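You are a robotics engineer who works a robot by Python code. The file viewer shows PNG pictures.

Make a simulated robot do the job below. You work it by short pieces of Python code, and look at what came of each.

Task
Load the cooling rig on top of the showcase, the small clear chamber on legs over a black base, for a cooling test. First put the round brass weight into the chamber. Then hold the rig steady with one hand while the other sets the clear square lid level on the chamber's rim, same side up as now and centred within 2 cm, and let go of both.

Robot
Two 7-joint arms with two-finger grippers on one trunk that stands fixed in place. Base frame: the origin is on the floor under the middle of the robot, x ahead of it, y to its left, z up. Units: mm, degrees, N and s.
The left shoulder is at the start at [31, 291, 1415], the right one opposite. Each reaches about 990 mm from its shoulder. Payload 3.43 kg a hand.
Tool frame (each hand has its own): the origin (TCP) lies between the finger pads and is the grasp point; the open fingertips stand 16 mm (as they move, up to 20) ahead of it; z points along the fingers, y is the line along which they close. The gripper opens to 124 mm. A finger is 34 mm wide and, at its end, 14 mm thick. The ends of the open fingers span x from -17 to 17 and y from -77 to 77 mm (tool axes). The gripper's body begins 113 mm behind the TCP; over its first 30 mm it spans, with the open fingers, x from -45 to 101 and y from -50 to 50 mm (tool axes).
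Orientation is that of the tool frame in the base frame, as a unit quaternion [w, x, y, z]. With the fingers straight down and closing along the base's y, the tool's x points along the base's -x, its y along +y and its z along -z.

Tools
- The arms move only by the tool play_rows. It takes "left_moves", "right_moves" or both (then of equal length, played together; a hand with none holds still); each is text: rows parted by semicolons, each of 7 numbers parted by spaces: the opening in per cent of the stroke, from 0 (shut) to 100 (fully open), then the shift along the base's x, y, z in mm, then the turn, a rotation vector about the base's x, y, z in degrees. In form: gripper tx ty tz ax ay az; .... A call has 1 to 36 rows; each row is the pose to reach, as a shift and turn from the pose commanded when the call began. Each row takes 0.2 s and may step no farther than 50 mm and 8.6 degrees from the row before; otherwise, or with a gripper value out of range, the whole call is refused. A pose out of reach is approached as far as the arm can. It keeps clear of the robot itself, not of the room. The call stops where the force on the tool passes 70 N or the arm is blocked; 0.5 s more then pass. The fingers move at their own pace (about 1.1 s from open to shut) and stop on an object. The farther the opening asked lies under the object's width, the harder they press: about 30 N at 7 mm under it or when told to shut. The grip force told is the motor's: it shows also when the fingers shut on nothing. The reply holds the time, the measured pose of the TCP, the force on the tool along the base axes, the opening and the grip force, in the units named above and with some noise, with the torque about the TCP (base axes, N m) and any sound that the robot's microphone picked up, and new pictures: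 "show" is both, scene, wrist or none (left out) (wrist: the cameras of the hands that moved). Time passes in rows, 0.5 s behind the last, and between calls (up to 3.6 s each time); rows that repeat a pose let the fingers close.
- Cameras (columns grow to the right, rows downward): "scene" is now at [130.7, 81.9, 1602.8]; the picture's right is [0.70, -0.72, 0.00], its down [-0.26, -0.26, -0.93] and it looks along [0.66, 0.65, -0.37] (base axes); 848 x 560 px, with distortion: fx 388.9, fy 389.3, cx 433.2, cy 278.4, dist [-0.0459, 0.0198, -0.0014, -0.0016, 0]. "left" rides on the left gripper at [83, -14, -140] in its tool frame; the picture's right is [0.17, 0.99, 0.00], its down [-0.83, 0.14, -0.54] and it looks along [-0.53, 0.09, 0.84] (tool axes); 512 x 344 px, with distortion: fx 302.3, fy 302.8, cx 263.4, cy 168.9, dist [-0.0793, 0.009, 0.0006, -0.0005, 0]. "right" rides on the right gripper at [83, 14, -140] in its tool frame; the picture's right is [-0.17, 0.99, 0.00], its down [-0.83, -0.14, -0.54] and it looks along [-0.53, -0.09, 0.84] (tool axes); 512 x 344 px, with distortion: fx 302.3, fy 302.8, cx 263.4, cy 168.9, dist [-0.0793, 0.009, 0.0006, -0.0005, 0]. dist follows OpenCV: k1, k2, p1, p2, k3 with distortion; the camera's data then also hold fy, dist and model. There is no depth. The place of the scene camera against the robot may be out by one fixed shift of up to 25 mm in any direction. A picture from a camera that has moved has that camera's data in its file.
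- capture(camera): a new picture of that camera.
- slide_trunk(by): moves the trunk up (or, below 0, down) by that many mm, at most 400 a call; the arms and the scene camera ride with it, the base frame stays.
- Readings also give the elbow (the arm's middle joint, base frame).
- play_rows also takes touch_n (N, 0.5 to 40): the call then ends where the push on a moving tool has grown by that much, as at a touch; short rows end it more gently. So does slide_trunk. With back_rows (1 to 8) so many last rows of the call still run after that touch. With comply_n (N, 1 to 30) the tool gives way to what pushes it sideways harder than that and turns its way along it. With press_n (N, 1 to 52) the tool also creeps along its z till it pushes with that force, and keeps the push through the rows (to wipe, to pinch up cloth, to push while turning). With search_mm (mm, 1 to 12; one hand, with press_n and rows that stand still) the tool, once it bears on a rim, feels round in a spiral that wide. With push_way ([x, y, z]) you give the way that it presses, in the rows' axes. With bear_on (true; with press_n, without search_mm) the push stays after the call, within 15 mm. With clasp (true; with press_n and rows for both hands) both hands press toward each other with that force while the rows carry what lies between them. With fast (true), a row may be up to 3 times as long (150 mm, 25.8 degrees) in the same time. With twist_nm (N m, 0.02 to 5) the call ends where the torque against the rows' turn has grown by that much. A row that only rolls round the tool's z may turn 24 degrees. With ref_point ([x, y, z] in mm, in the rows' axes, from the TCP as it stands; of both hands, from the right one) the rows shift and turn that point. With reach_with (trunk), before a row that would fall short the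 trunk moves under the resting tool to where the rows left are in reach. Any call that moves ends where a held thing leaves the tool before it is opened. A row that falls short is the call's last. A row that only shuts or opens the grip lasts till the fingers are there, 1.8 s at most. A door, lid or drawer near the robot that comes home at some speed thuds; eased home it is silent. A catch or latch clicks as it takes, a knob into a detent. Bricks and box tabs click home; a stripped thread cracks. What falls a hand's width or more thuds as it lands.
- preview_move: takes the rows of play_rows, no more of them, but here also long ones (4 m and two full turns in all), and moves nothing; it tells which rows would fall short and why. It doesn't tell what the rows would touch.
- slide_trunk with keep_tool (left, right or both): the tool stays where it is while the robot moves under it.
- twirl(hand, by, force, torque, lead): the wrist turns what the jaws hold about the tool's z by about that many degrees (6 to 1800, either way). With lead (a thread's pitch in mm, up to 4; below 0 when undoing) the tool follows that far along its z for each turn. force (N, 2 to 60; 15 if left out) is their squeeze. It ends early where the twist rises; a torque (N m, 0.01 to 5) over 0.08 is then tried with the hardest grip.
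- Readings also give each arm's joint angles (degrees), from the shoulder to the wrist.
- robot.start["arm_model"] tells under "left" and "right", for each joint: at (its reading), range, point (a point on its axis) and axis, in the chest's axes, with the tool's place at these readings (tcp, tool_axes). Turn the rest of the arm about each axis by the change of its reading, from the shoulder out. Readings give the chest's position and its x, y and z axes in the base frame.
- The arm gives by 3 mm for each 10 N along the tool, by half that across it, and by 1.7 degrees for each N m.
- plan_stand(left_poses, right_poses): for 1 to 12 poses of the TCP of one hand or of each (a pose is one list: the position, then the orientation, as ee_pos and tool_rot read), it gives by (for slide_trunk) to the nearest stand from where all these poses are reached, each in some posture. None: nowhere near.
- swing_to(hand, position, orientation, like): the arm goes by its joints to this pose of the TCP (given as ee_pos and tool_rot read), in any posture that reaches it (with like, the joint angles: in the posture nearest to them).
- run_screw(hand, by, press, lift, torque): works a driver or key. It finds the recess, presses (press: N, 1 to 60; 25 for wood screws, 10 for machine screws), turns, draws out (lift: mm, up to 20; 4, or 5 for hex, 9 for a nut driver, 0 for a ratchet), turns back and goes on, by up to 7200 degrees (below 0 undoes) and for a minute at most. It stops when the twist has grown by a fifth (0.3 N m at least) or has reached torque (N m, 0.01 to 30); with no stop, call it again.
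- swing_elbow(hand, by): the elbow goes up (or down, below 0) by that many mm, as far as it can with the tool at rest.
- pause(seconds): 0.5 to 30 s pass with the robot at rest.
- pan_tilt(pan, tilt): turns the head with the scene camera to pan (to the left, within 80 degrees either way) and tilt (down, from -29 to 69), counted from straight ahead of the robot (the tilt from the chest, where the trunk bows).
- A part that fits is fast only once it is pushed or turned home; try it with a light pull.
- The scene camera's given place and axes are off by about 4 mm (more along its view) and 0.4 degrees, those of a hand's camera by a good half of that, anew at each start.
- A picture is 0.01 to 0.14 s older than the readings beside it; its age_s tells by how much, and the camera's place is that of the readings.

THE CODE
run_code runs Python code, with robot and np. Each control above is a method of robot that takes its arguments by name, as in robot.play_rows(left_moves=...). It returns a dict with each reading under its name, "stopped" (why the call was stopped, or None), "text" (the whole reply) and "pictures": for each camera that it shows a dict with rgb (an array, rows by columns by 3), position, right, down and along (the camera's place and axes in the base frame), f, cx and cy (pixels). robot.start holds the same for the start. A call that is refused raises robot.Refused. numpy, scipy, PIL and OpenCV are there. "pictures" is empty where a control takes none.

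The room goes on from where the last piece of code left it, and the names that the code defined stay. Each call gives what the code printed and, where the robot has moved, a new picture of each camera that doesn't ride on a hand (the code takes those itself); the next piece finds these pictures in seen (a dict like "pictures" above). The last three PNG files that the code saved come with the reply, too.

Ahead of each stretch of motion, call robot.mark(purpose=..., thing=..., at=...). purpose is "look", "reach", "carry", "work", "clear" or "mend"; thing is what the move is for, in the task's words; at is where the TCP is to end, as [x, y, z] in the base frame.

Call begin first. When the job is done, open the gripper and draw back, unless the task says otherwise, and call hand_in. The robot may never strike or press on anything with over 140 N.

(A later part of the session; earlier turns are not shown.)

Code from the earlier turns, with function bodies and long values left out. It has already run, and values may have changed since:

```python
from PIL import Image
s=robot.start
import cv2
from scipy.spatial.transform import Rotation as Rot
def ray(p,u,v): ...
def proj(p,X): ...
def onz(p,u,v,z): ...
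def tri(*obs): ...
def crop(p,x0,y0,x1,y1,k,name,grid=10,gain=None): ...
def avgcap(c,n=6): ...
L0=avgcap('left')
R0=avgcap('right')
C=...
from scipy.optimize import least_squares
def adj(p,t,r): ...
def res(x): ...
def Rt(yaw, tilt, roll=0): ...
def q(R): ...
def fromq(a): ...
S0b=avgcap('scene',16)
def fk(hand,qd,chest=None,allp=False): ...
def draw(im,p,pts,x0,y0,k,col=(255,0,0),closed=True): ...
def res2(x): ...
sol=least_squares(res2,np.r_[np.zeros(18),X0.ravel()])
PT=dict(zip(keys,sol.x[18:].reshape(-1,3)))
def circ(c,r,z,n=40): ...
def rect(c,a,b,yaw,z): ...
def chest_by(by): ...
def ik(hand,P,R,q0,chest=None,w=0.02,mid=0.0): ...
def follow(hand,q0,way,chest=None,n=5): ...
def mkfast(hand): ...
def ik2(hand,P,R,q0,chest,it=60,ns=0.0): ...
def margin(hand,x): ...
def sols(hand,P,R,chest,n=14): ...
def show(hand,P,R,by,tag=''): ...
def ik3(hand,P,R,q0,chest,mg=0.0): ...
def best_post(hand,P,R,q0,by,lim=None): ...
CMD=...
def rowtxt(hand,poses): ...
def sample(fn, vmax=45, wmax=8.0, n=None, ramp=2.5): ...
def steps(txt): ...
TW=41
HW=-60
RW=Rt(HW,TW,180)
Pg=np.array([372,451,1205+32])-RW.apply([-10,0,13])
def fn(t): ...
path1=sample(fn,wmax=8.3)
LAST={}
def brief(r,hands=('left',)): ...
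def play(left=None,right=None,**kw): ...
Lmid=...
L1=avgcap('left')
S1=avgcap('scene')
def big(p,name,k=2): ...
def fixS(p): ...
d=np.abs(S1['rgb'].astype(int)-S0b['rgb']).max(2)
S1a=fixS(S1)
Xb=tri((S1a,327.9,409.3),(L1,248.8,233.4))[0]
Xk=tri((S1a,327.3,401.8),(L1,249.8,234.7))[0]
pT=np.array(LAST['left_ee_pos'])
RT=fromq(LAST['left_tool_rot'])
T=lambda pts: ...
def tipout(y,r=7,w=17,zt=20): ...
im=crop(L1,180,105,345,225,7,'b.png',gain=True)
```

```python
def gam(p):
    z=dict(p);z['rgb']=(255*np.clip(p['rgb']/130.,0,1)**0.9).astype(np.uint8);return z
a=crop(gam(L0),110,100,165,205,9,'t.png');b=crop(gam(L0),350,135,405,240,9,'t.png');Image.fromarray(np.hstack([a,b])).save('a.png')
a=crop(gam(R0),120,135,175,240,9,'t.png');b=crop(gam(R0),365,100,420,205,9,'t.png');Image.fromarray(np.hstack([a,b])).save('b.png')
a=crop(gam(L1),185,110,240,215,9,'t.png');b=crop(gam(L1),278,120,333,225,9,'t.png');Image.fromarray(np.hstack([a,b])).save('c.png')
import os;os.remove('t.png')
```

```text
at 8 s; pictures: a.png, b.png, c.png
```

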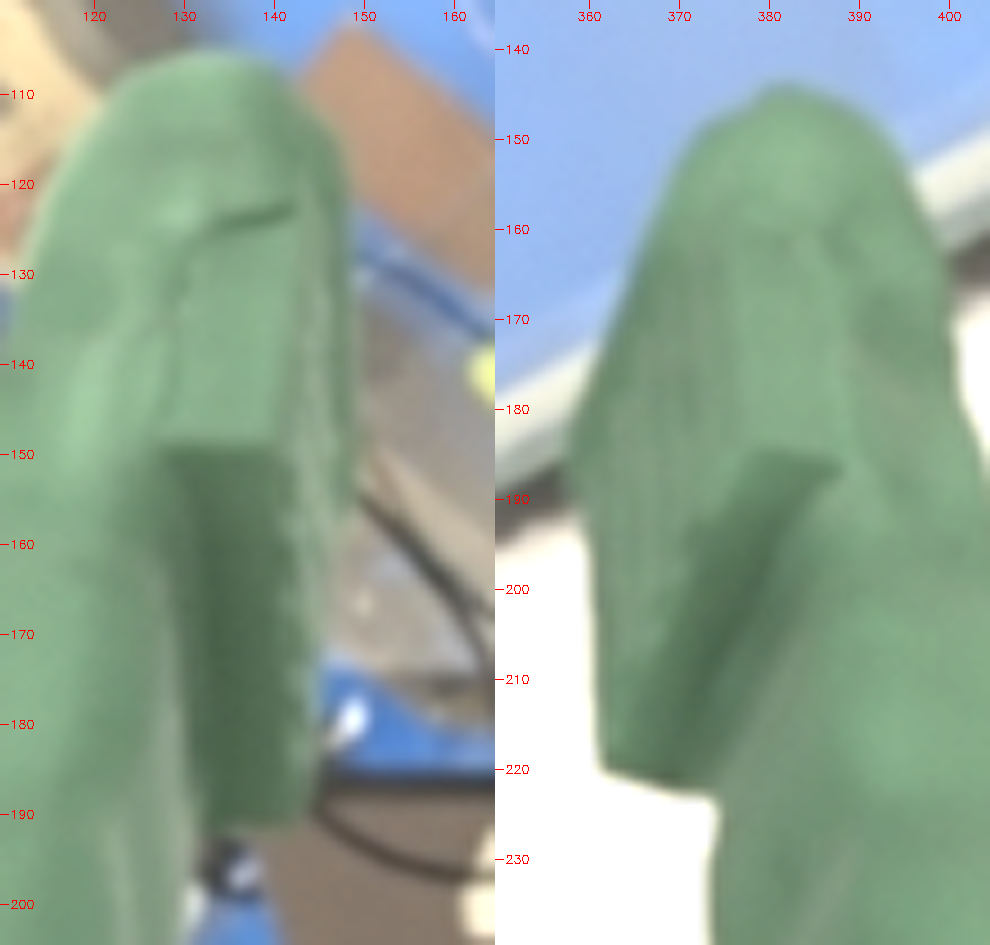

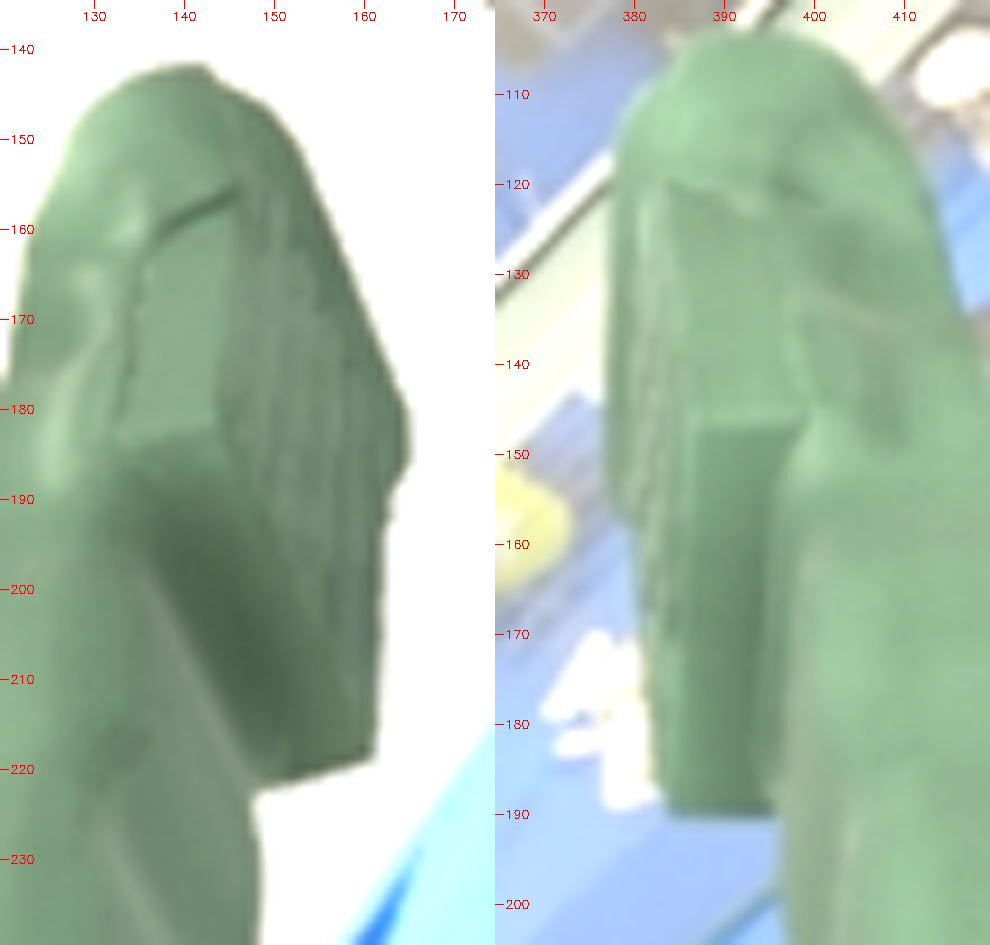

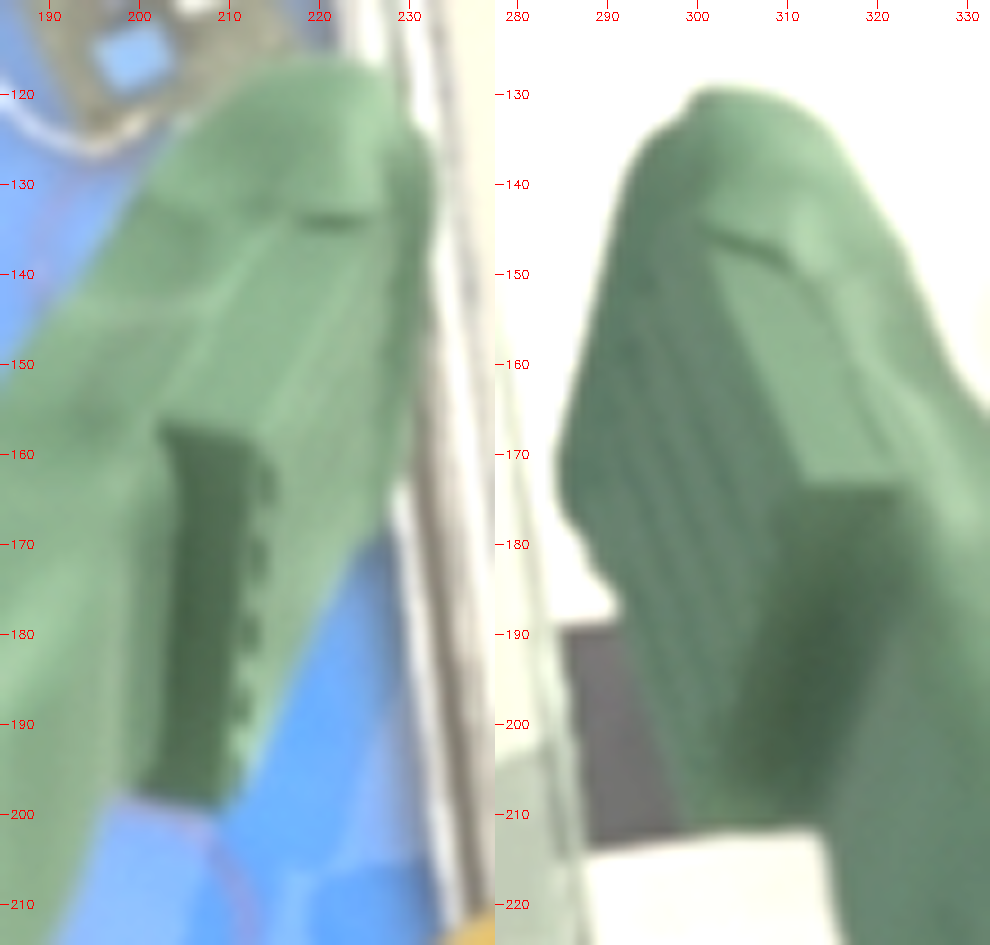

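```python
def camadj(p,v):
    # v: shift and turn in the camera's own axes
    M=np.stack([p['right'],p['down'],p['along']],1)
    return adj(p,M@v[:3],M@v[3:6])
def tool_of(p,hand):
    # tool pose from a hand picture's nominal camera data
    M=np.stack([p['right'],p['down'],p['along']],1);Rtool=M@MC[hand].T
    return np.array(p['position'])-Rtool@PC[hand],Rot.from_matrix(Rtool)
def mc(sg):
    M=np.array([[0.1687*sg,0.9857,0],[-0.830,0.1425*sg,-0.539],[-0.5313,0.0909*sg,0.8423]]).T;return Rot.from_matrix(M).as_matrix()
MC={'left':mc(1),'right':mc(-1)};PC={'left':np.array([83,-14,-140.]),'right':np.array([83,14,-140.])}
for p,h,ee,rq in ((L0,'left',s['left_ee_pos'],s['left_tool_rot']),(R0,'right',s['right_ee_pos'],s['right_tool_rot']),(L1,'left',LAST['left_ee_pos'],LAST['left_tool_rot'])):
    a,b=tool_of(p,h);print(fromq(rq).inv().apply(a-ee).round(2).tolist(),np.degrees((b.inv()*fromq(rq)).as_rotvec()).round(2).tolist())
IM={'S0':(S0b,0),'L0':(L0,1),'R0':(R0,2),'S1':(S1,0),'L1':(L1,1)}
OBS={k:{n:o for n,o in zip(('S0','L0','R0'),v) if o} for k,v in C.items()}
OBS['star']['L1']=(27.9,134.5);OBS['ball']['L1']=(38,53.6);OBS['pl1']['L1']=(20.5,193.3);OBS['pl2']['L1']=(61,194)
OBS['wk']={'S1':(327.3,401.8),'L1':(249.8,234.7)};OBS['wb']={'S1':(327.9,409.3),'L1':(248.8,233.4)}
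TOOL={'L0':(np.array(s['left_ee_pos']),fromq(s['left_tool_rot'])),'R0':(np.array(s['right_ee_pos']),fromq(s['right_tool_rot'])),'L1':(pT,RT)}
FO=[('L0','L0',0,1,-1,(139.5,149)),('L0','L0',0,-1,-1,(143,191)),('L0','L0',0,1,1,(378,184.3)),('L0','L0',0,-1,1,(361,220)),
('R0','R0',0,1,-1,(143.3,182)),('R0','R0',0,-1,-1,(161,219)),('R0','R0',0,1,1,(386.5,147.2)),('R0','R0',0,-1,1,(383.3,190.3)),
('L1','L1',1,1,-1,(212.5,158.5)),('L1','L1',1,-1,-1,(209.5,200)),('L1','L1',1,1,1,(312,173.3)),('L1','L1',1,-1,1,(299,212.3)),
('S1','L1',1,-1,-1,(344.8,347.3)),('S1','L1',1,1,1,(339.5,358)),('S0','L0',0,1,-1,(399.5,121.3)),('S0','L0',0,-1,1,(361.3,121.5))]
def bundle():
    global CAL,PT,FP
    keys=list(OBS)
    X0=np.array([tri(*[(IM[n][0],*o) for n,o in OBS[k].items()])[0] for k in keys])
    def res(x):
        cams={n:camadj(p,x[6*i:6*i+6]) for n,(p,i) in IM.items()};fp=x[18:23];X=dict(zip(keys,x[23:].reshape(-1,3)));r=[]
        for n,c in cams.items():
            ks=[k for k in keys if n in OBS[k]]
            if ks:r+=list(((proj(c,[X[k] for k in ks])-[OBS[k][n] for k in ks])/0.6).ravel())
        for n,tn,g,sx,sy,o in FO:
            a,b=TOOL[tn];r+=list((proj(cams[n],a+b.apply([sx*fp[0],sy*fp[1+2*g],fp[2+2*g]]))[0]-o)/0.9)
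        r+=list(x[0:3]/13)+list(x[3:6]/0.3)+list(x[6:9]/[2.2,2.2,3])+list(x[9:12]/0.25)+list(x[12:15]/[2.2,2.2,3])+list(x[15:18]/0.25)
        return np.array(r)
    so=least_squares(res,np.r_[np.zeros(18),12,58,-24,17,-20,X0.ravel()],loss='soft_l1')
    CAL=so.x[:18].reshape(3,6);FP=so.x[18:23];PT=dict(zip(keys,so.x[23:].reshape(-1,3)))
    print(np.round(CAL,2).tolist(),FP,so.cost,len(so.fun));print(so.fun[-18-2*len(FO):-18])
    for k,X in PT.items():print(k,X)
bundle()
fS=lambda p:camadj(p,CAL[0]);fL=lambda p:camadj(p,CAL[1]);fR=lambda p:camadj(p,CAL[2])
```

```text
[-0.98, -1.64, 1.44] [-0.05, -0.12, -0.01]
[-1.08, -0.44, -0.04] [0.06, 0.1, 0.2]
[-1.77, -1.66, 1.52] [0.02, 0.19, -0.23]
[[-4.81, 7.55, 18.54, -0.09, -0.28, -0.13], [3.51, 0.27, -2.6, 0.09, 0.1, 0.05], [-0.43, -0.44, 0.97, -0.08, 0.09, -0.01]] [ 11.8  55.5 -24.7  22.7 -25.1] 14.6112150583078 172
[ 0.1 -0.  -1.2  0.2 -0.3 -0.9 -0.   0.3  0.3 -0.1 -0.1  0.3 -0.4 -0.
  0.2 -0.3  0.5  0.7 -0.2  0.1 -0.1 -0.2  1.3 -0.5 -0.5  0.3  0.1  0.
  0.2 -0.4 -0.2 -0.1]
baseFL [ 746.2  527.1 1226.9]
baseBL [ 911.6  557.6 1227.8]
panTL [ 767.8  494.6 1254.1]
panBL [ 758.2  492.2 1228.9]
panBR [ 777.4  382.8 1229.3]
led1 [ 763.5  467.2 1241.2]
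led2 [ 768.1  437.5 1241.8]
topFL [ 791.6  472.3 1376.9]
topFR [ 803.7  395.4 1378.4]
topBR [ 908.9  412.6 1376.9]
topBL [ 895.7  490.3 1375.9]
plFR [ 808.7  402.2 1334. ]
plBR [ 897.5  417.3 1333.7]
botFL [ 789.7  472.3 1286.7]
star [711.1 600.3 946.4]
ball [801.9 483.7 946.2]
pl1 [641.7 673.8 964.7]
pl2 [610.  646.5 921.2]
wing [545.5 784.4 966.7]
wk [ 339.8  496.9 1236.9]
wb [ 339.7  497.  1224.2]
at 8 s; pictures: none, as the robot has not moved
```

```python
rr=robot.capture(camera='left');print(rr.keys())
def anchor(hand):
    CMD[hand]=(np.array(LAST[hand+'_ee_pos']),CMD[hand][1])
def bez(Ps):
    Ps=np.array(Ps,float)
    def f(t):
        Q=Ps
        while len(Q)>1:Q=Q[:-1]*(1-t)+Q[1:]*t
        return Q[0]
    return f
anchor('left')
Pg=np.array([339.8,496.9,1232.8])-RW.apply([-10,0,13]);print(Pg)
b=bez([CMD['left'][0],Pg+[0,0,32],Pg])
pth=sample(lambda t:(26,b(t),RW),vmax=14)
robot.mark(purpose='reach',thing='round brass weight',at=[float(v) for v in Pg])
r=play(left=pth)
L2=avgcap('left');S2=avgcap('scene')
crop(L2,190,110,340,230,8,'a.png')
crop(S2,290,365,370,440,13,'b.png')
```

```text
dict_keys(['stopped', 'text', 'taken', 'pictures'])
[ 339.3  497.8 1249.2]
left err [-1.4  1.  -2.2] [-0.2  0.   0.2]
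stopped None clock 9.5 chest [11.6, -0.6, 1419.3]
left ee_pos=[337.9, 498.8, 1247.0] wrist_force=[-0.2, 0.2, -0.2] moment=[0.02, 0.03, 0.02] finger_gap=32.5 finger_force=0.0 joint angles=[160.3, 23.6, 110.3, 119.4, 72.4, 36.7, -93.2] elbow=[226.5, 472.5, 1692.7]
["left joints allow a turn about the tool's z of: [80.0, -260.0]"]
at 10 s; pictures: scene, a.png, b.png
```

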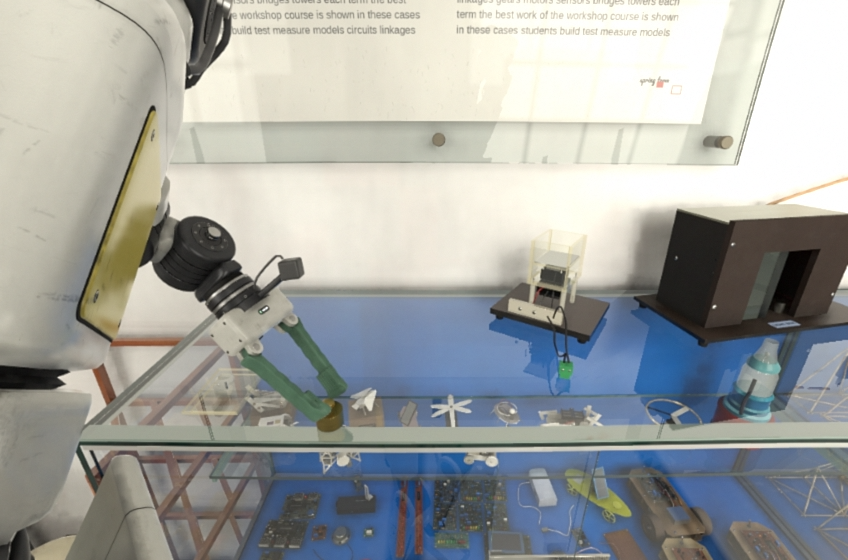

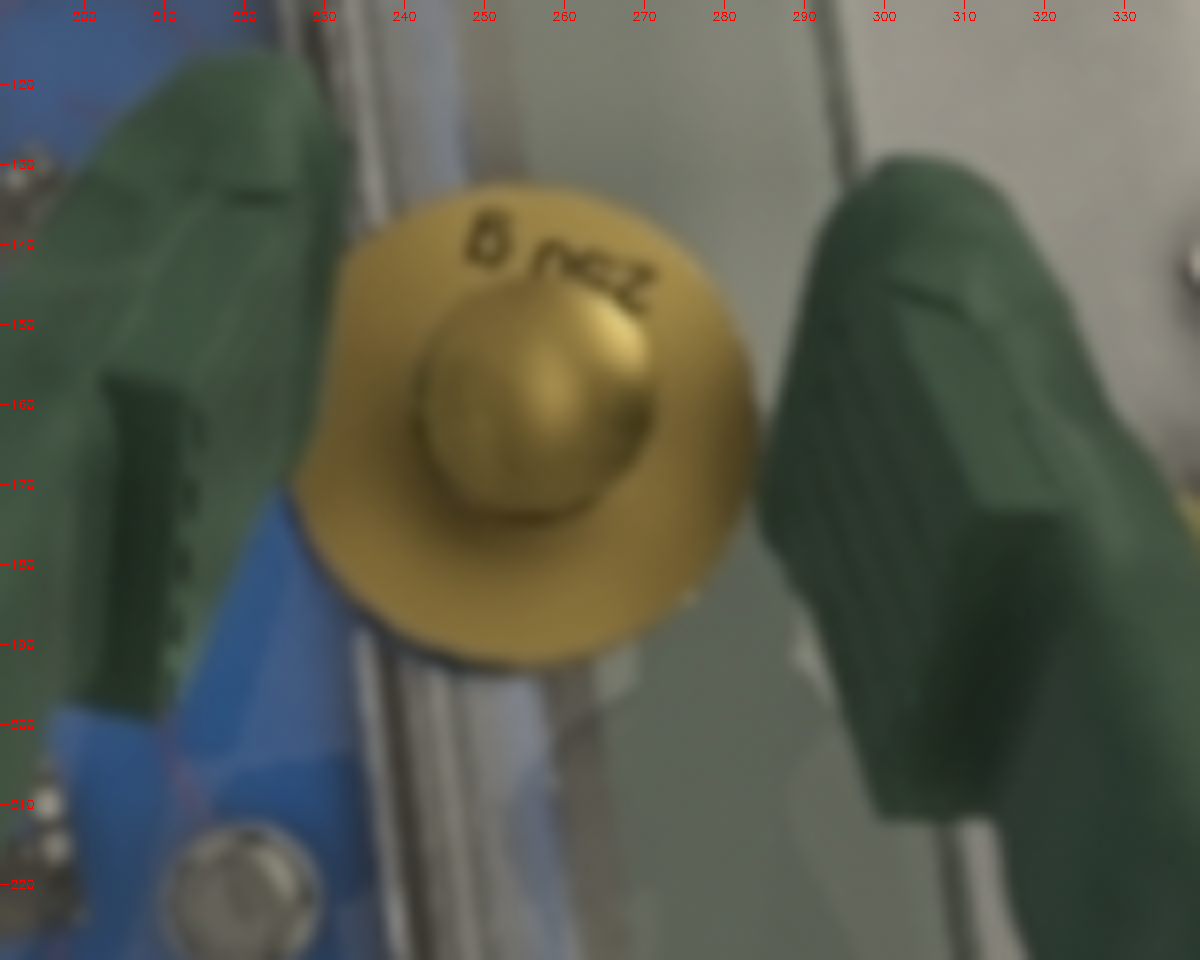

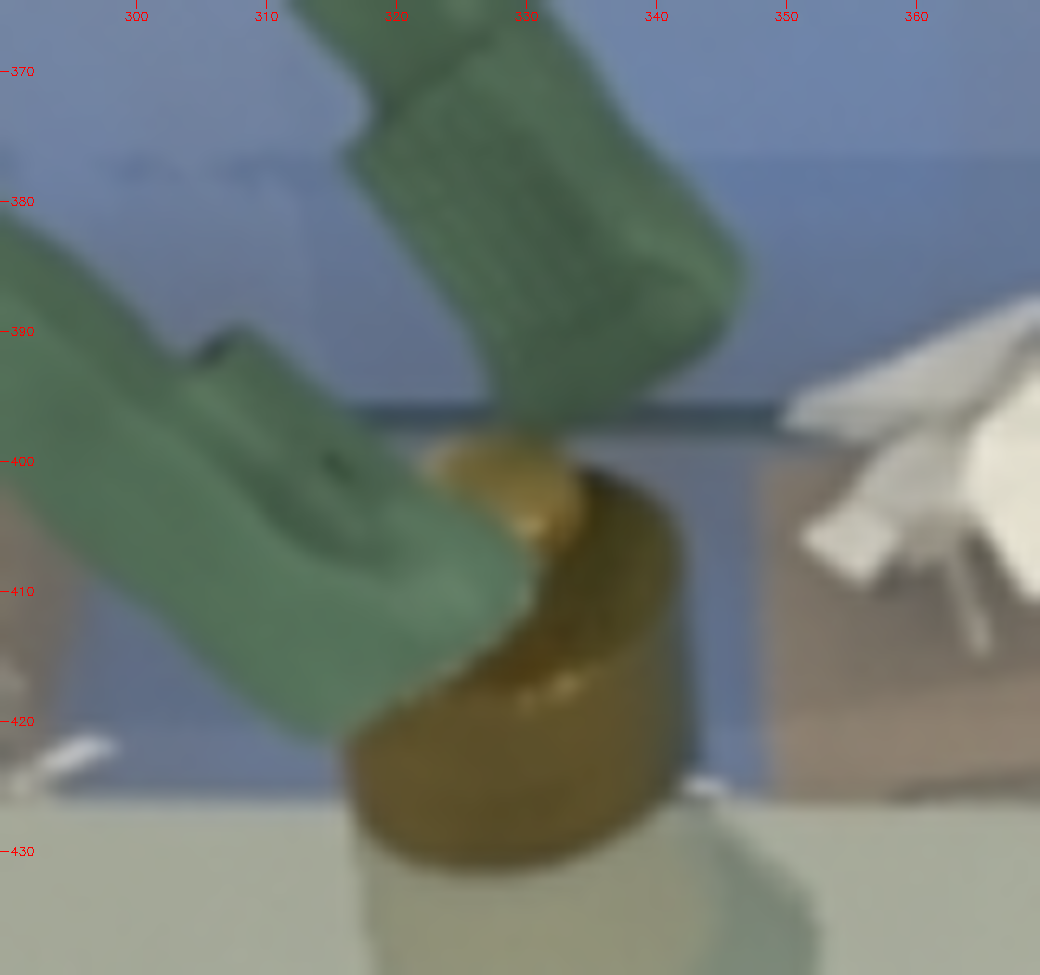

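```python
pT2=np.array(LAST['left_ee_pos']);RT2=fromq(LAST['left_tool_rot'])
Xk=tri((fS(S1),327.3,401.8),(fL(L1),249.8,234.7),(fL(L2),256.6,159.5));Xb=tri((fS(S1),327.9,409.3),(fL(L1),248.8,233.4),(fL(L2),255,162.5));print(Xk,Xb)
print('L only',tri((fL(L1),249.8,234.7),(fL(L2),256.6,159.5)),tri((fL(L1),248.8,233.4),(fL(L2),255,162.5)))
cc=pT2+RT2.apply([-10,0,13]);print('corner',cc,proj(fL(L2),cc),proj(fS(S2),[cc,cc-[0,0,7]]))
T=lambda pts:pT2+RT2.apply(pts)
im=crop(S2,290,365,370,440,13,'a.png')
for sy in (1,-1):draw(im,fS(S2),T(tipout(sy*23.5)),290,365,13)
for r_,z in ((18.5,1224.2),(18.5,1201),(8.9,1236)):draw(im,fS(S2),circ(Xb[0],r_,z),290,365,13,(0,0,255))
Image.fromarray(im).save('a.png')
im=crop(gam(L2),190,110,340,230,8,'b.png')
for sy in (1,-1):
    draw(im,fL(L2),T(tipout(sy*23.5)),190,110,8)
    draw(im,fL(L2),T([[-12,sy*22.7,-25],[-10,sy*16.3,13],[10,sy*16.3,13],[12,sy*22.7,-25]]),190,110,8,(0,0,255))
Image.fromarray(im).save('b.png')
```

```text
(array([ 339.1,  497.1, 1236.8]), [0.676881409023717, 0.7216446500227155, 1.3747494596961327]) (array([ 339. ,  497. , 1224.3]), [0.2914438284390513, 0.8648243933975008, 1.1143460985109577])
L only (array([ 338.6,  496.7, 1230.7]), [0.7272010943291135, 0.7272010943290111]) (array([ 338.7,  496.6, 1218.8]), [0.7544911308960957, 0.7544911308959606])
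corner [ 338.4  497.9 1230.6] [[254.5 161.3]] [[326.5 405.7]
 [327.1 409.8]]
at 10 s; pictures: a.png, b.png
```

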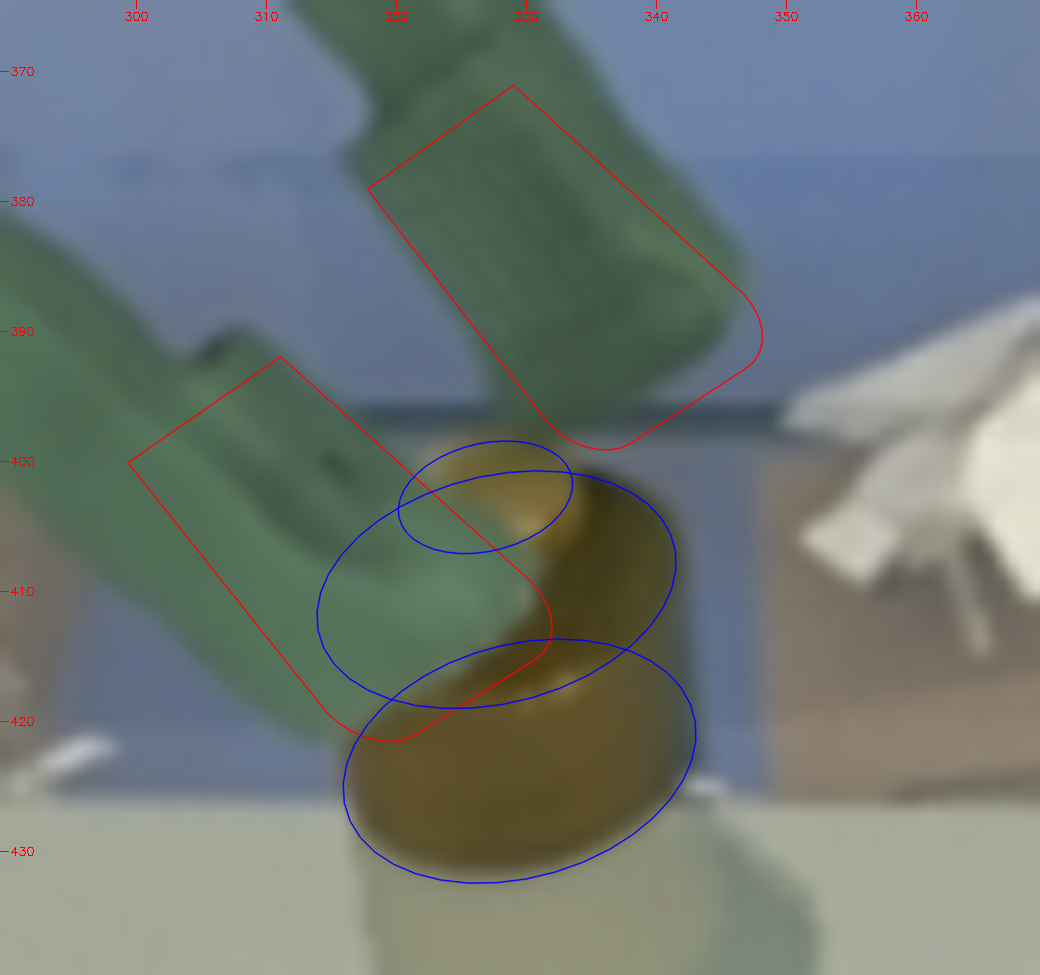

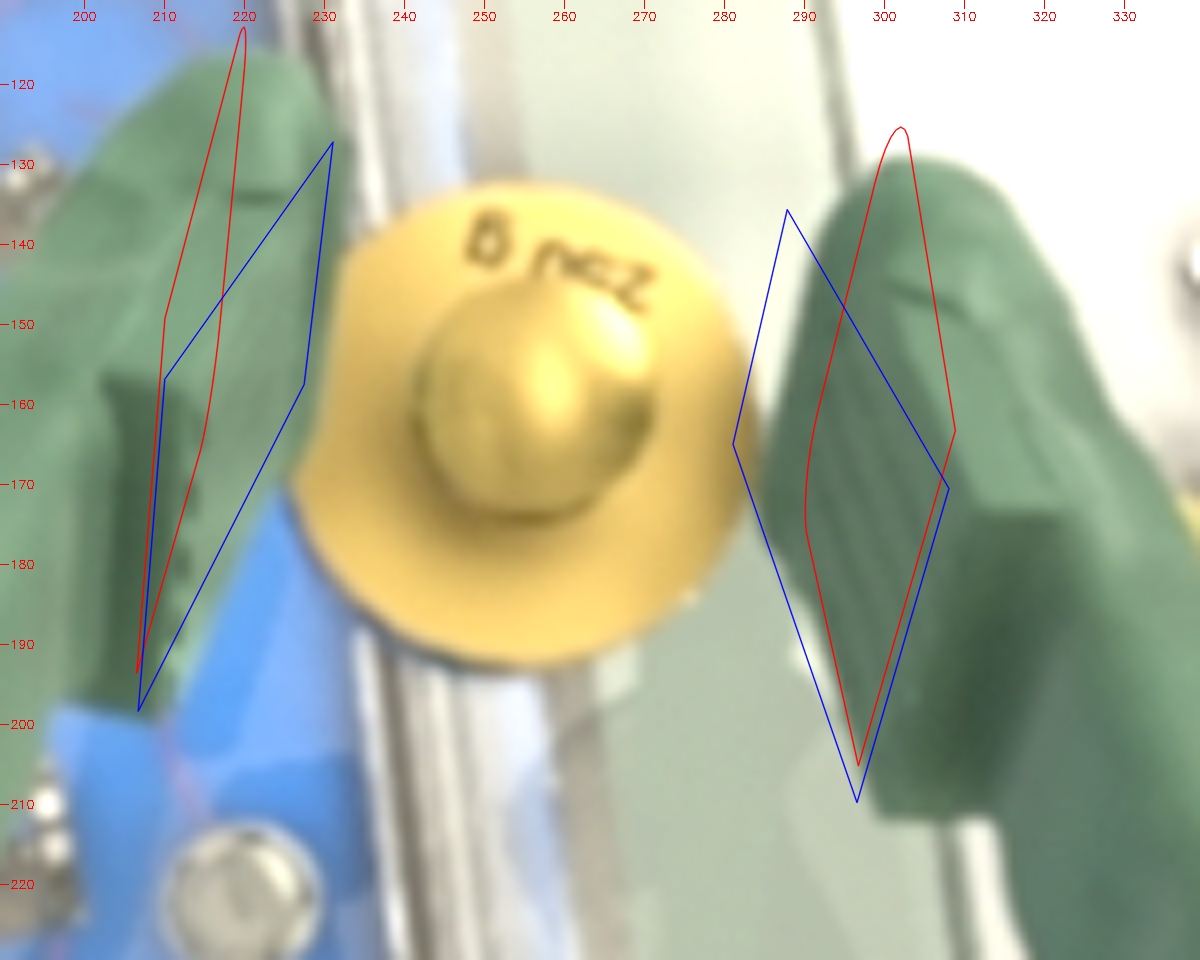

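```python
anchor('left')
hv=np.array([np.cos(np.radians(HW)),np.sin(np.radians(HW)),0])
Pg=CMD['left'][0]+3.5*hv-0.7*RW.apply([0,1,0])+[0,0,-0.3]
robot.mark(purpose='reach',thing='round brass weight',at=[float(v) for v in Pg])
r=play(left=[(23,Pg,RW),(18,Pg,RW),(13,Pg,RW),(8,Pg,RW)])
L3=avgcap('left',3);S3=avgcap('scene',3)
crop(L3,190,110,340,230,8,'a.png')
crop(S3,290,365,370,440,13,'b.png')
```

```text
left err [-0.2  0.2  1.1] [-0.2  0.   0.2]
stopped None clock 10.9 chest [11.6, -0.6, 1419.3]
left ee_pos=[340.1, 496.3, 1247.8] wrist_force=[0.0, -0.3, 0.3] moment=[-0.01, 0.0, 0.01] finger_gap=17.9 finger_force=21.8 joint angles=[160.2, 23.2, 110.7, 119.5, 72.4, 36.4, -92.9] elbow=[227.9, 470.0, 1691.2]
["left joints allow a turn about the tool's z of: [80.0, -260.0]"]
at 11 s; pictures: scene, a.png, b.png
```

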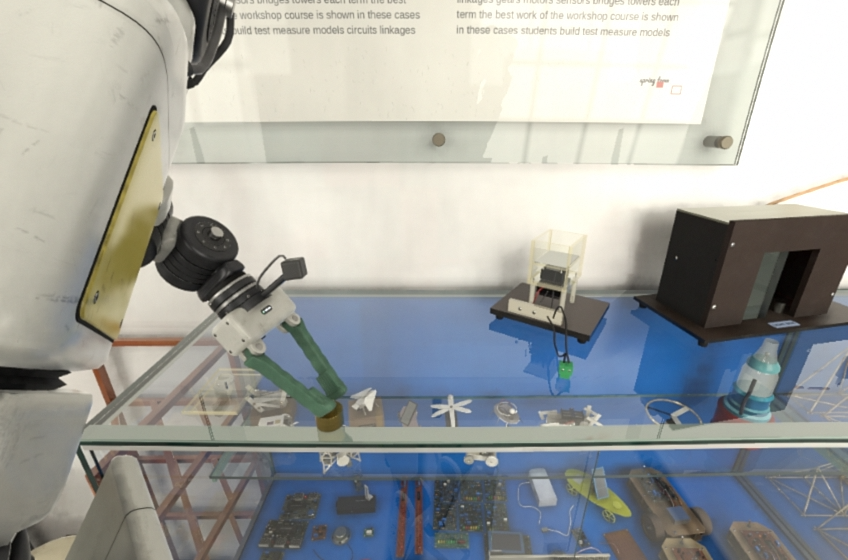

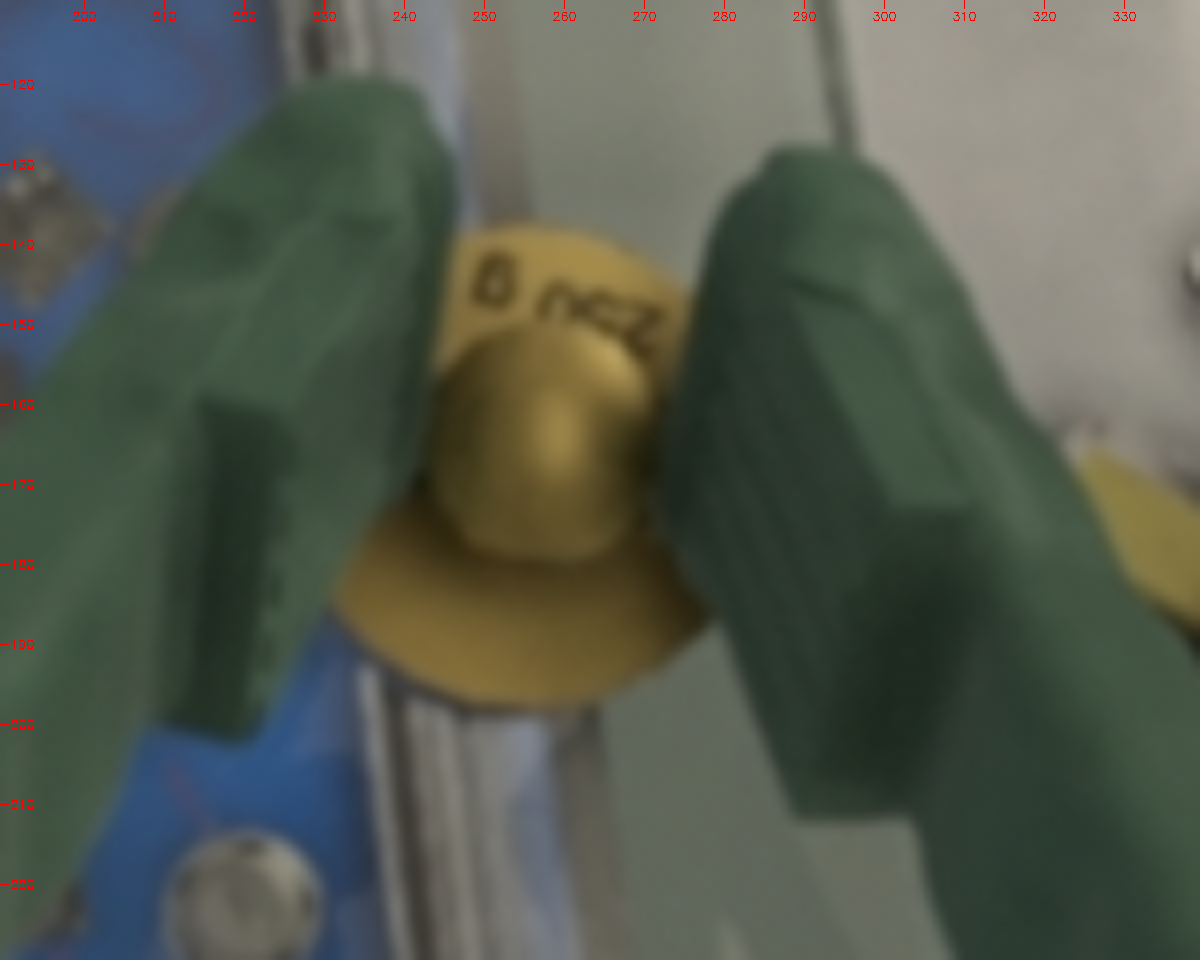

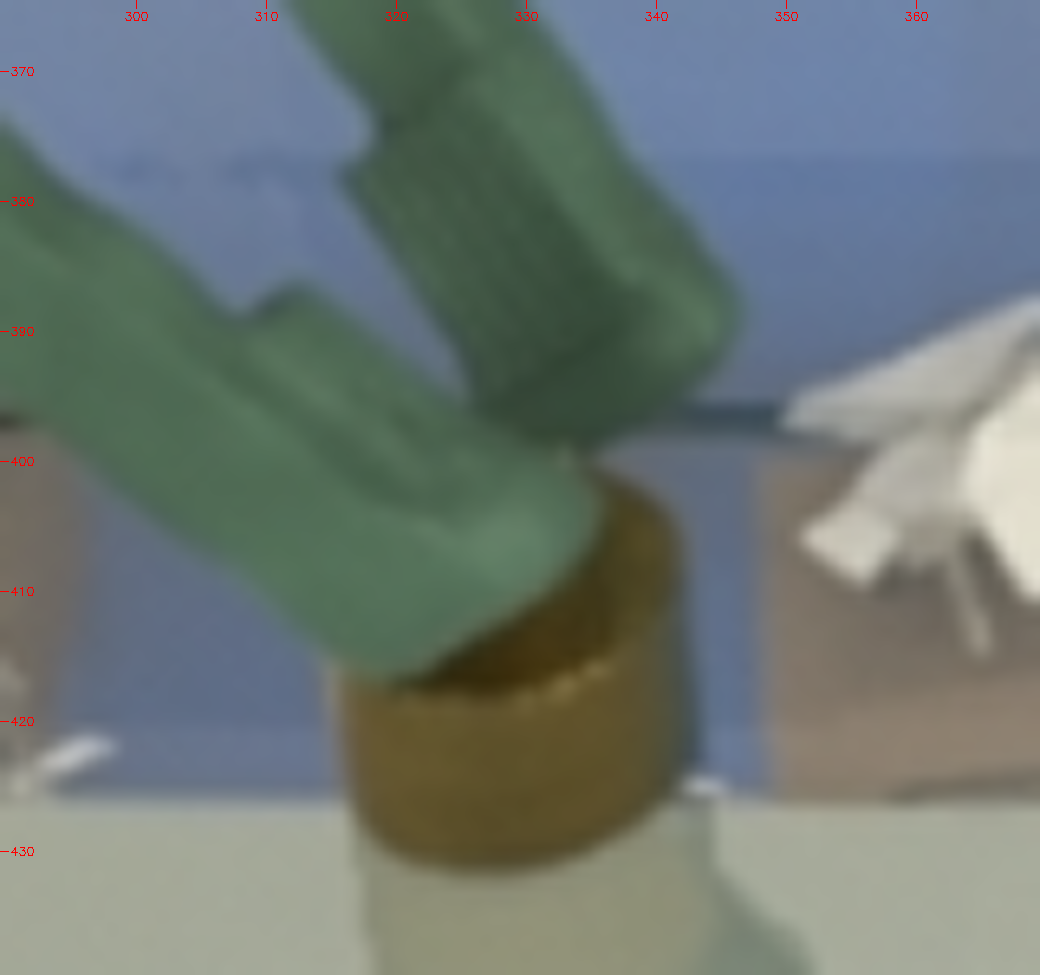

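```python
Pgrip=np.array(LAST['left_ee_pos']);Rgrip=fromq(LAST['left_tool_rot'])
Ccen=np.mean([PT[k] for k in('topFL','topFR','topBR','topBL')],0);print(Ccen)
robot.mark(purpose='carry',thing='round brass weight',at=[850.,443.,1380.])
P0=CMD['left'][0]
r=play(left=[(5,P0+[0,0,2],RW),(5,P0+[0.5,0.5,7],RW),(5,P0+[2,1.5,12],RW)])
L4=avgcap('left',3);S4=avgcap('scene',3)
crop(L4,190,110,340,230,6,'a.png')
crop(S4,290,355,370,440,10,'b.png')
```

```text
[ 850.   442.7 1377. ]
left err [0.7 0.3 0.8] [-0.2  0.   0.2]
stopped None clock 12.0 chest [11.3, -0.4, 1419.8]
left ee_pos=[343.0, 497.9, 1259.5] wrist_force=[0.1, 0.1, -2.3] moment=[0.0, -0.01, 0.02] finger_gap=17.9 finger_force=22.1 joint angles=[162.1, 22.6, 110.8, 118.8, 72.0, 37.8, -91.0] elbow=[219.4, 468.5, 1702.5]
["left joints allow a turn about the tool's z of: [80.0, -260.0]"]
at 12 s; pictures: scene, a.png, b.png
```

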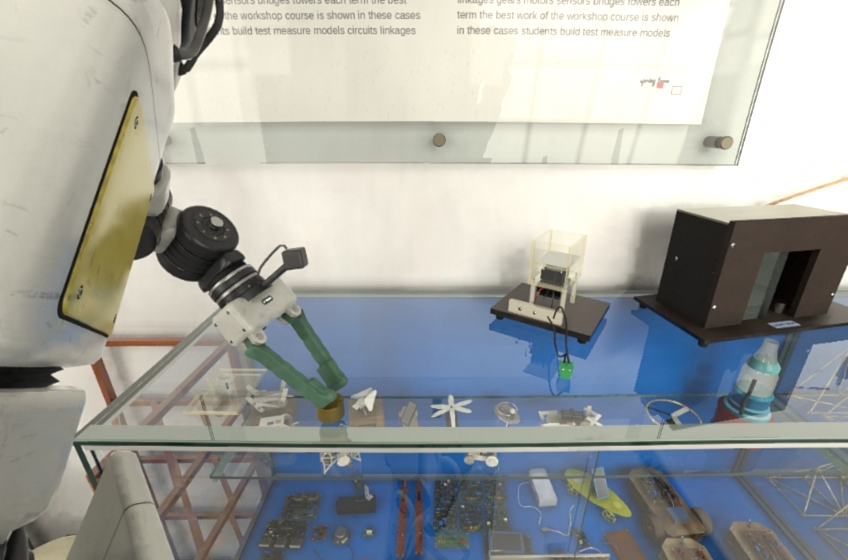

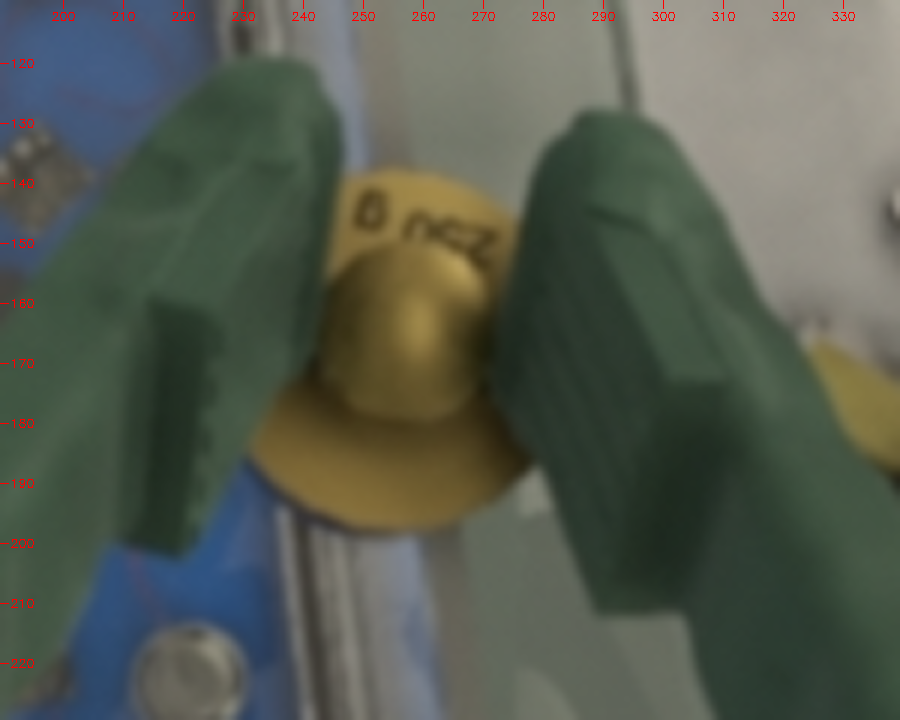

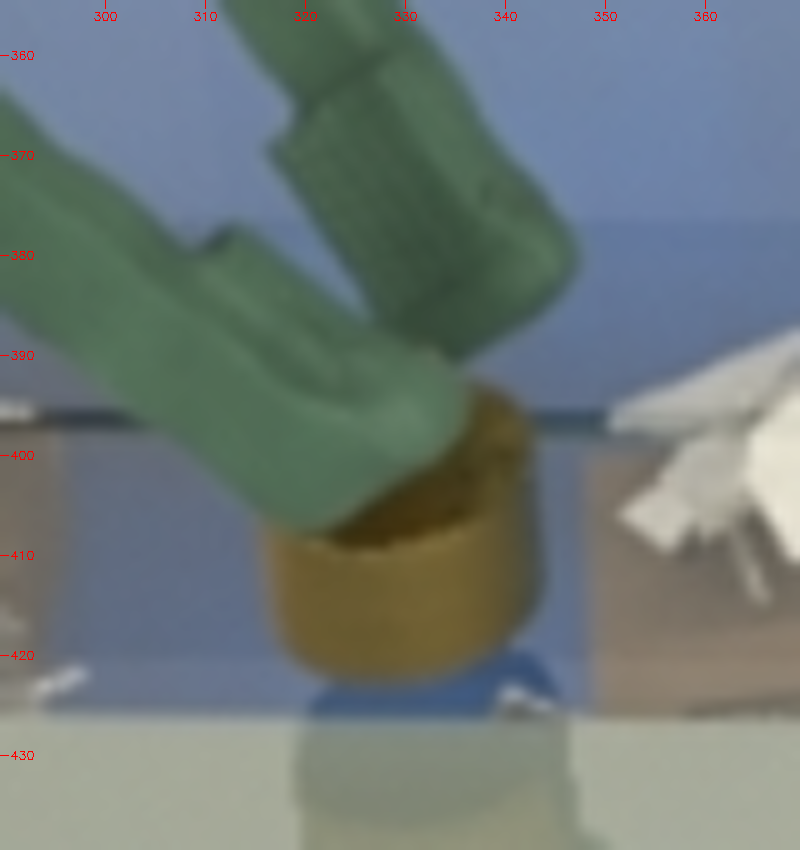

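```python
P0=CMD['left'][0];Pab=np.array([842,441,1440.])
b=bez([P0,P0+[110,20,50],[640,445,1445],Pab])
def fn(t):return (5,b(t),Rt(HW+(10-HW)*t,TW,180))
pth=sample(fn,vmax=32,wmax=6,ramp=4)
print(steps(rowtxt('left',pth)),[p[1].round().tolist() for p in pth[-8:]])
pv=robot.preview_move(left_moves=rowtxt('left',pth+[(5,[851,443,1420],Rt(10,TW,180)),(5,[851,443,1378],Rt(10,TW,180))]))['text'];print(pv)
if pv.startswith('every'):
    r=play(left=pth)
    L5=avgcap('left');S5=avgcap('scene');R5=avgcap('right')
    big(L5,'a.png')
    crop(S5,490,160,620,300,8,'b.png')
```

```text
(21, np.float64(31.2), np.float64(4.7)) [[686.0, 456.0, 1419.0], [716.0, 451.0, 1426.0], [746.0, 448.0, 1432.0], [777.0, 445.0, 1437.0], [805.0, 442.0, 1439.0], [825.0, 442.0, 1440.0], [837.0, 441.0, 1440.0], [842.0, 441.0, 1440.0]]
every row is in reach
left err [-0.4 -0.5  0. ] [-0.1  0.1  0. ]
stopped None clock 16.7 chest [11.6, -0.7, 1419.8]
left ee_pos=[841.6, 440.5, 1440.0] wrist_force=[0.3, -0.6, -2.6] moment=[0.01, -0.06, -0.01] finger_gap=17.9 finger_force=21.8 joint angles=[140.5, 1.3, 142.8, 43.6, 38.5, 35.1, 33.6] elbow=[355.6, 319.4, 1626.2]
["left joints allow a turn about the tool's z of: [0.0, -140.0]"]
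at 17 s; pictures: scene, a.png, b.png
```

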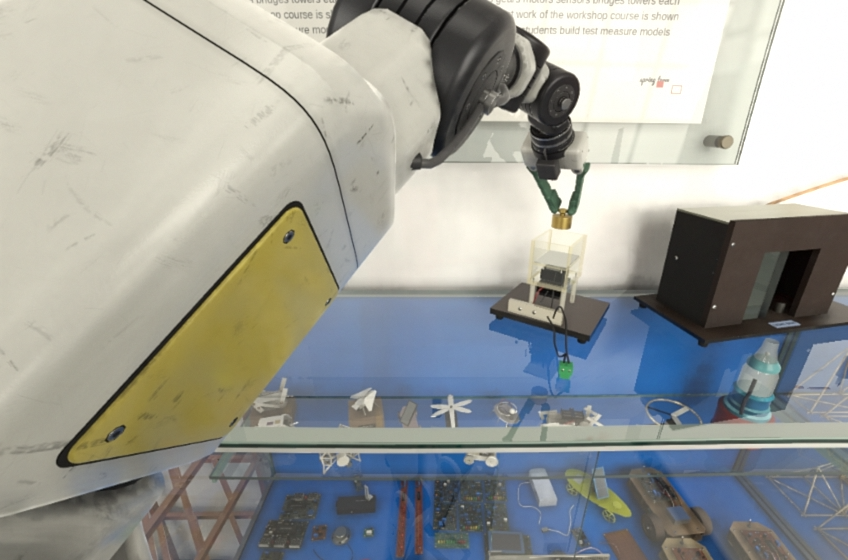

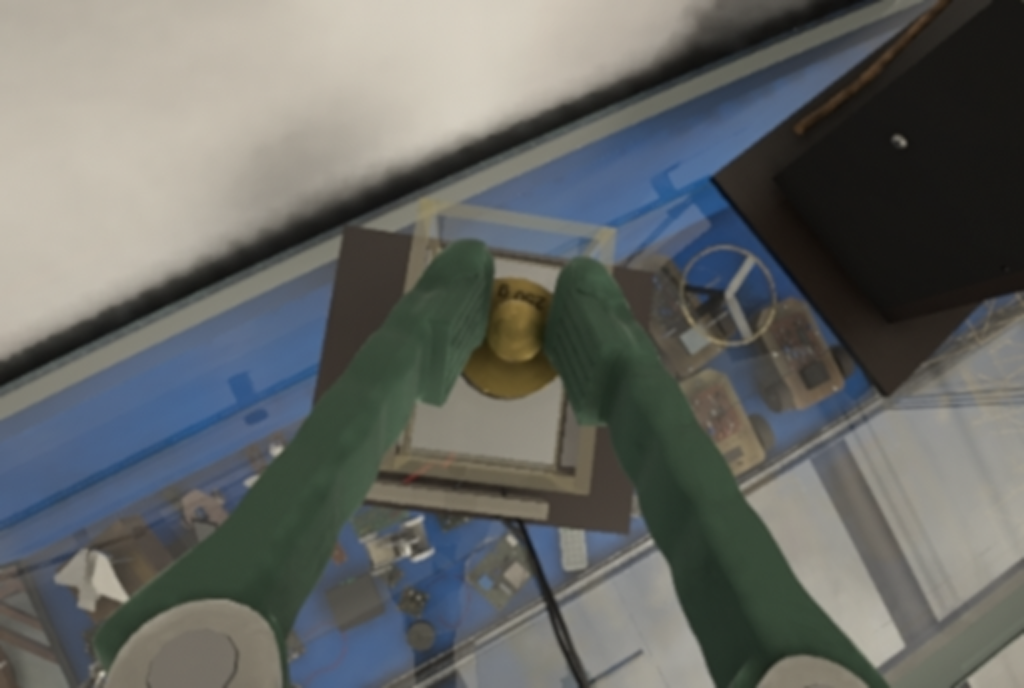

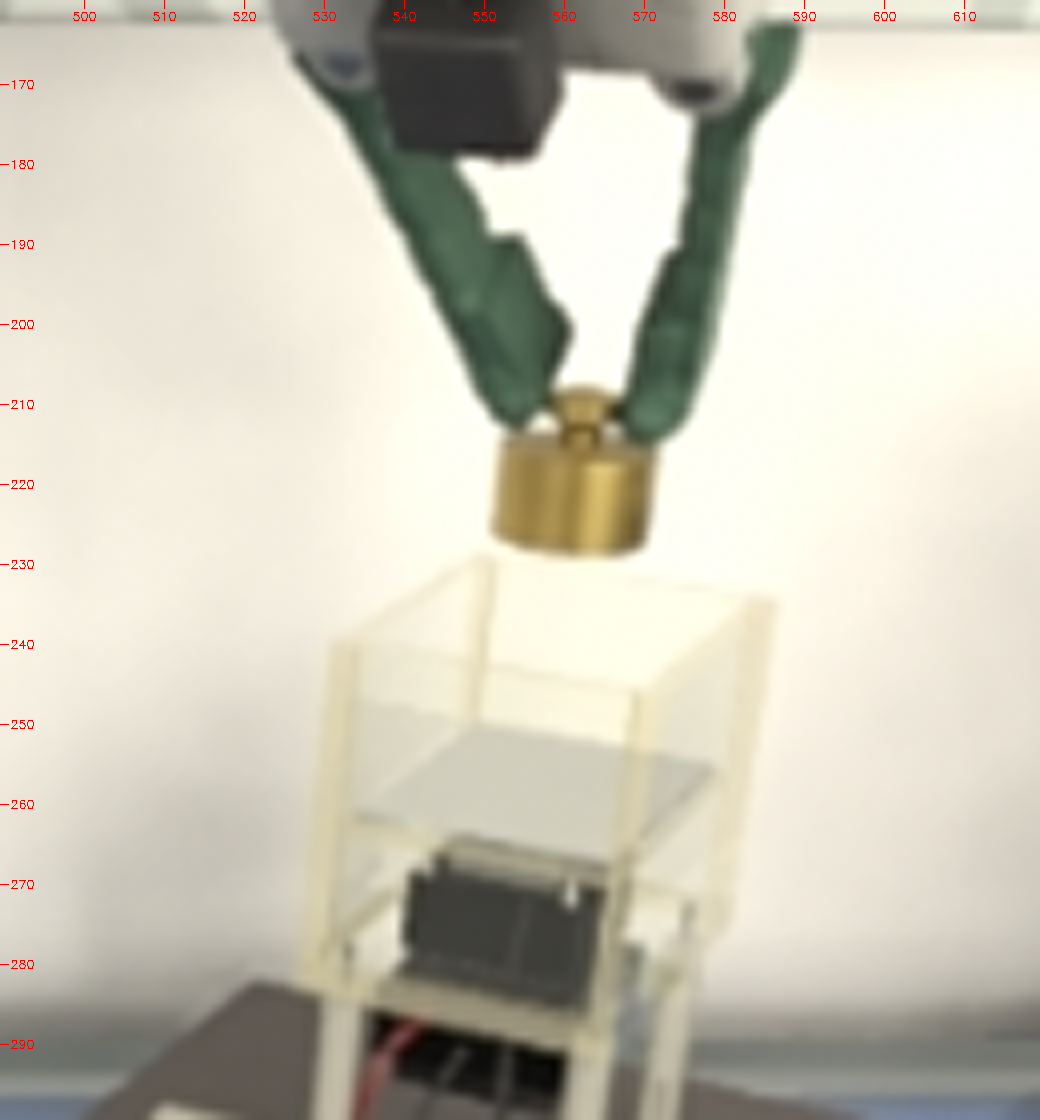

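```python
im=crop(L5,160,90,335,275,6,'a.png',gain=True)
im=crop(L5,195,92,320,140,10,'b.png',gain=True)
im=crop(L5,175,205,325,272,9,'c.png',gain=True)
for k in ('topFL','topFR','topBR','topBL','baseBL','plFR','plBR'):print(k,proj(fL(L5),PT[k]))
TOOL['L5']=(np.array(LAST['left_ee_pos']),fromq(LAST['left_tool_rot']))
```

```text
topFL [[185.7 229.3]]
topFR [[291.1 244.6]]
topBR [[307.4 108.5]]
topBL [[208.9  92.3]]
baseBL [[170.1 109.7]]
plFR [[275.4 231.5]]
plBR [[287.6 133.4]]
at 17 s; pictures: a.png, b.png, c.png
```

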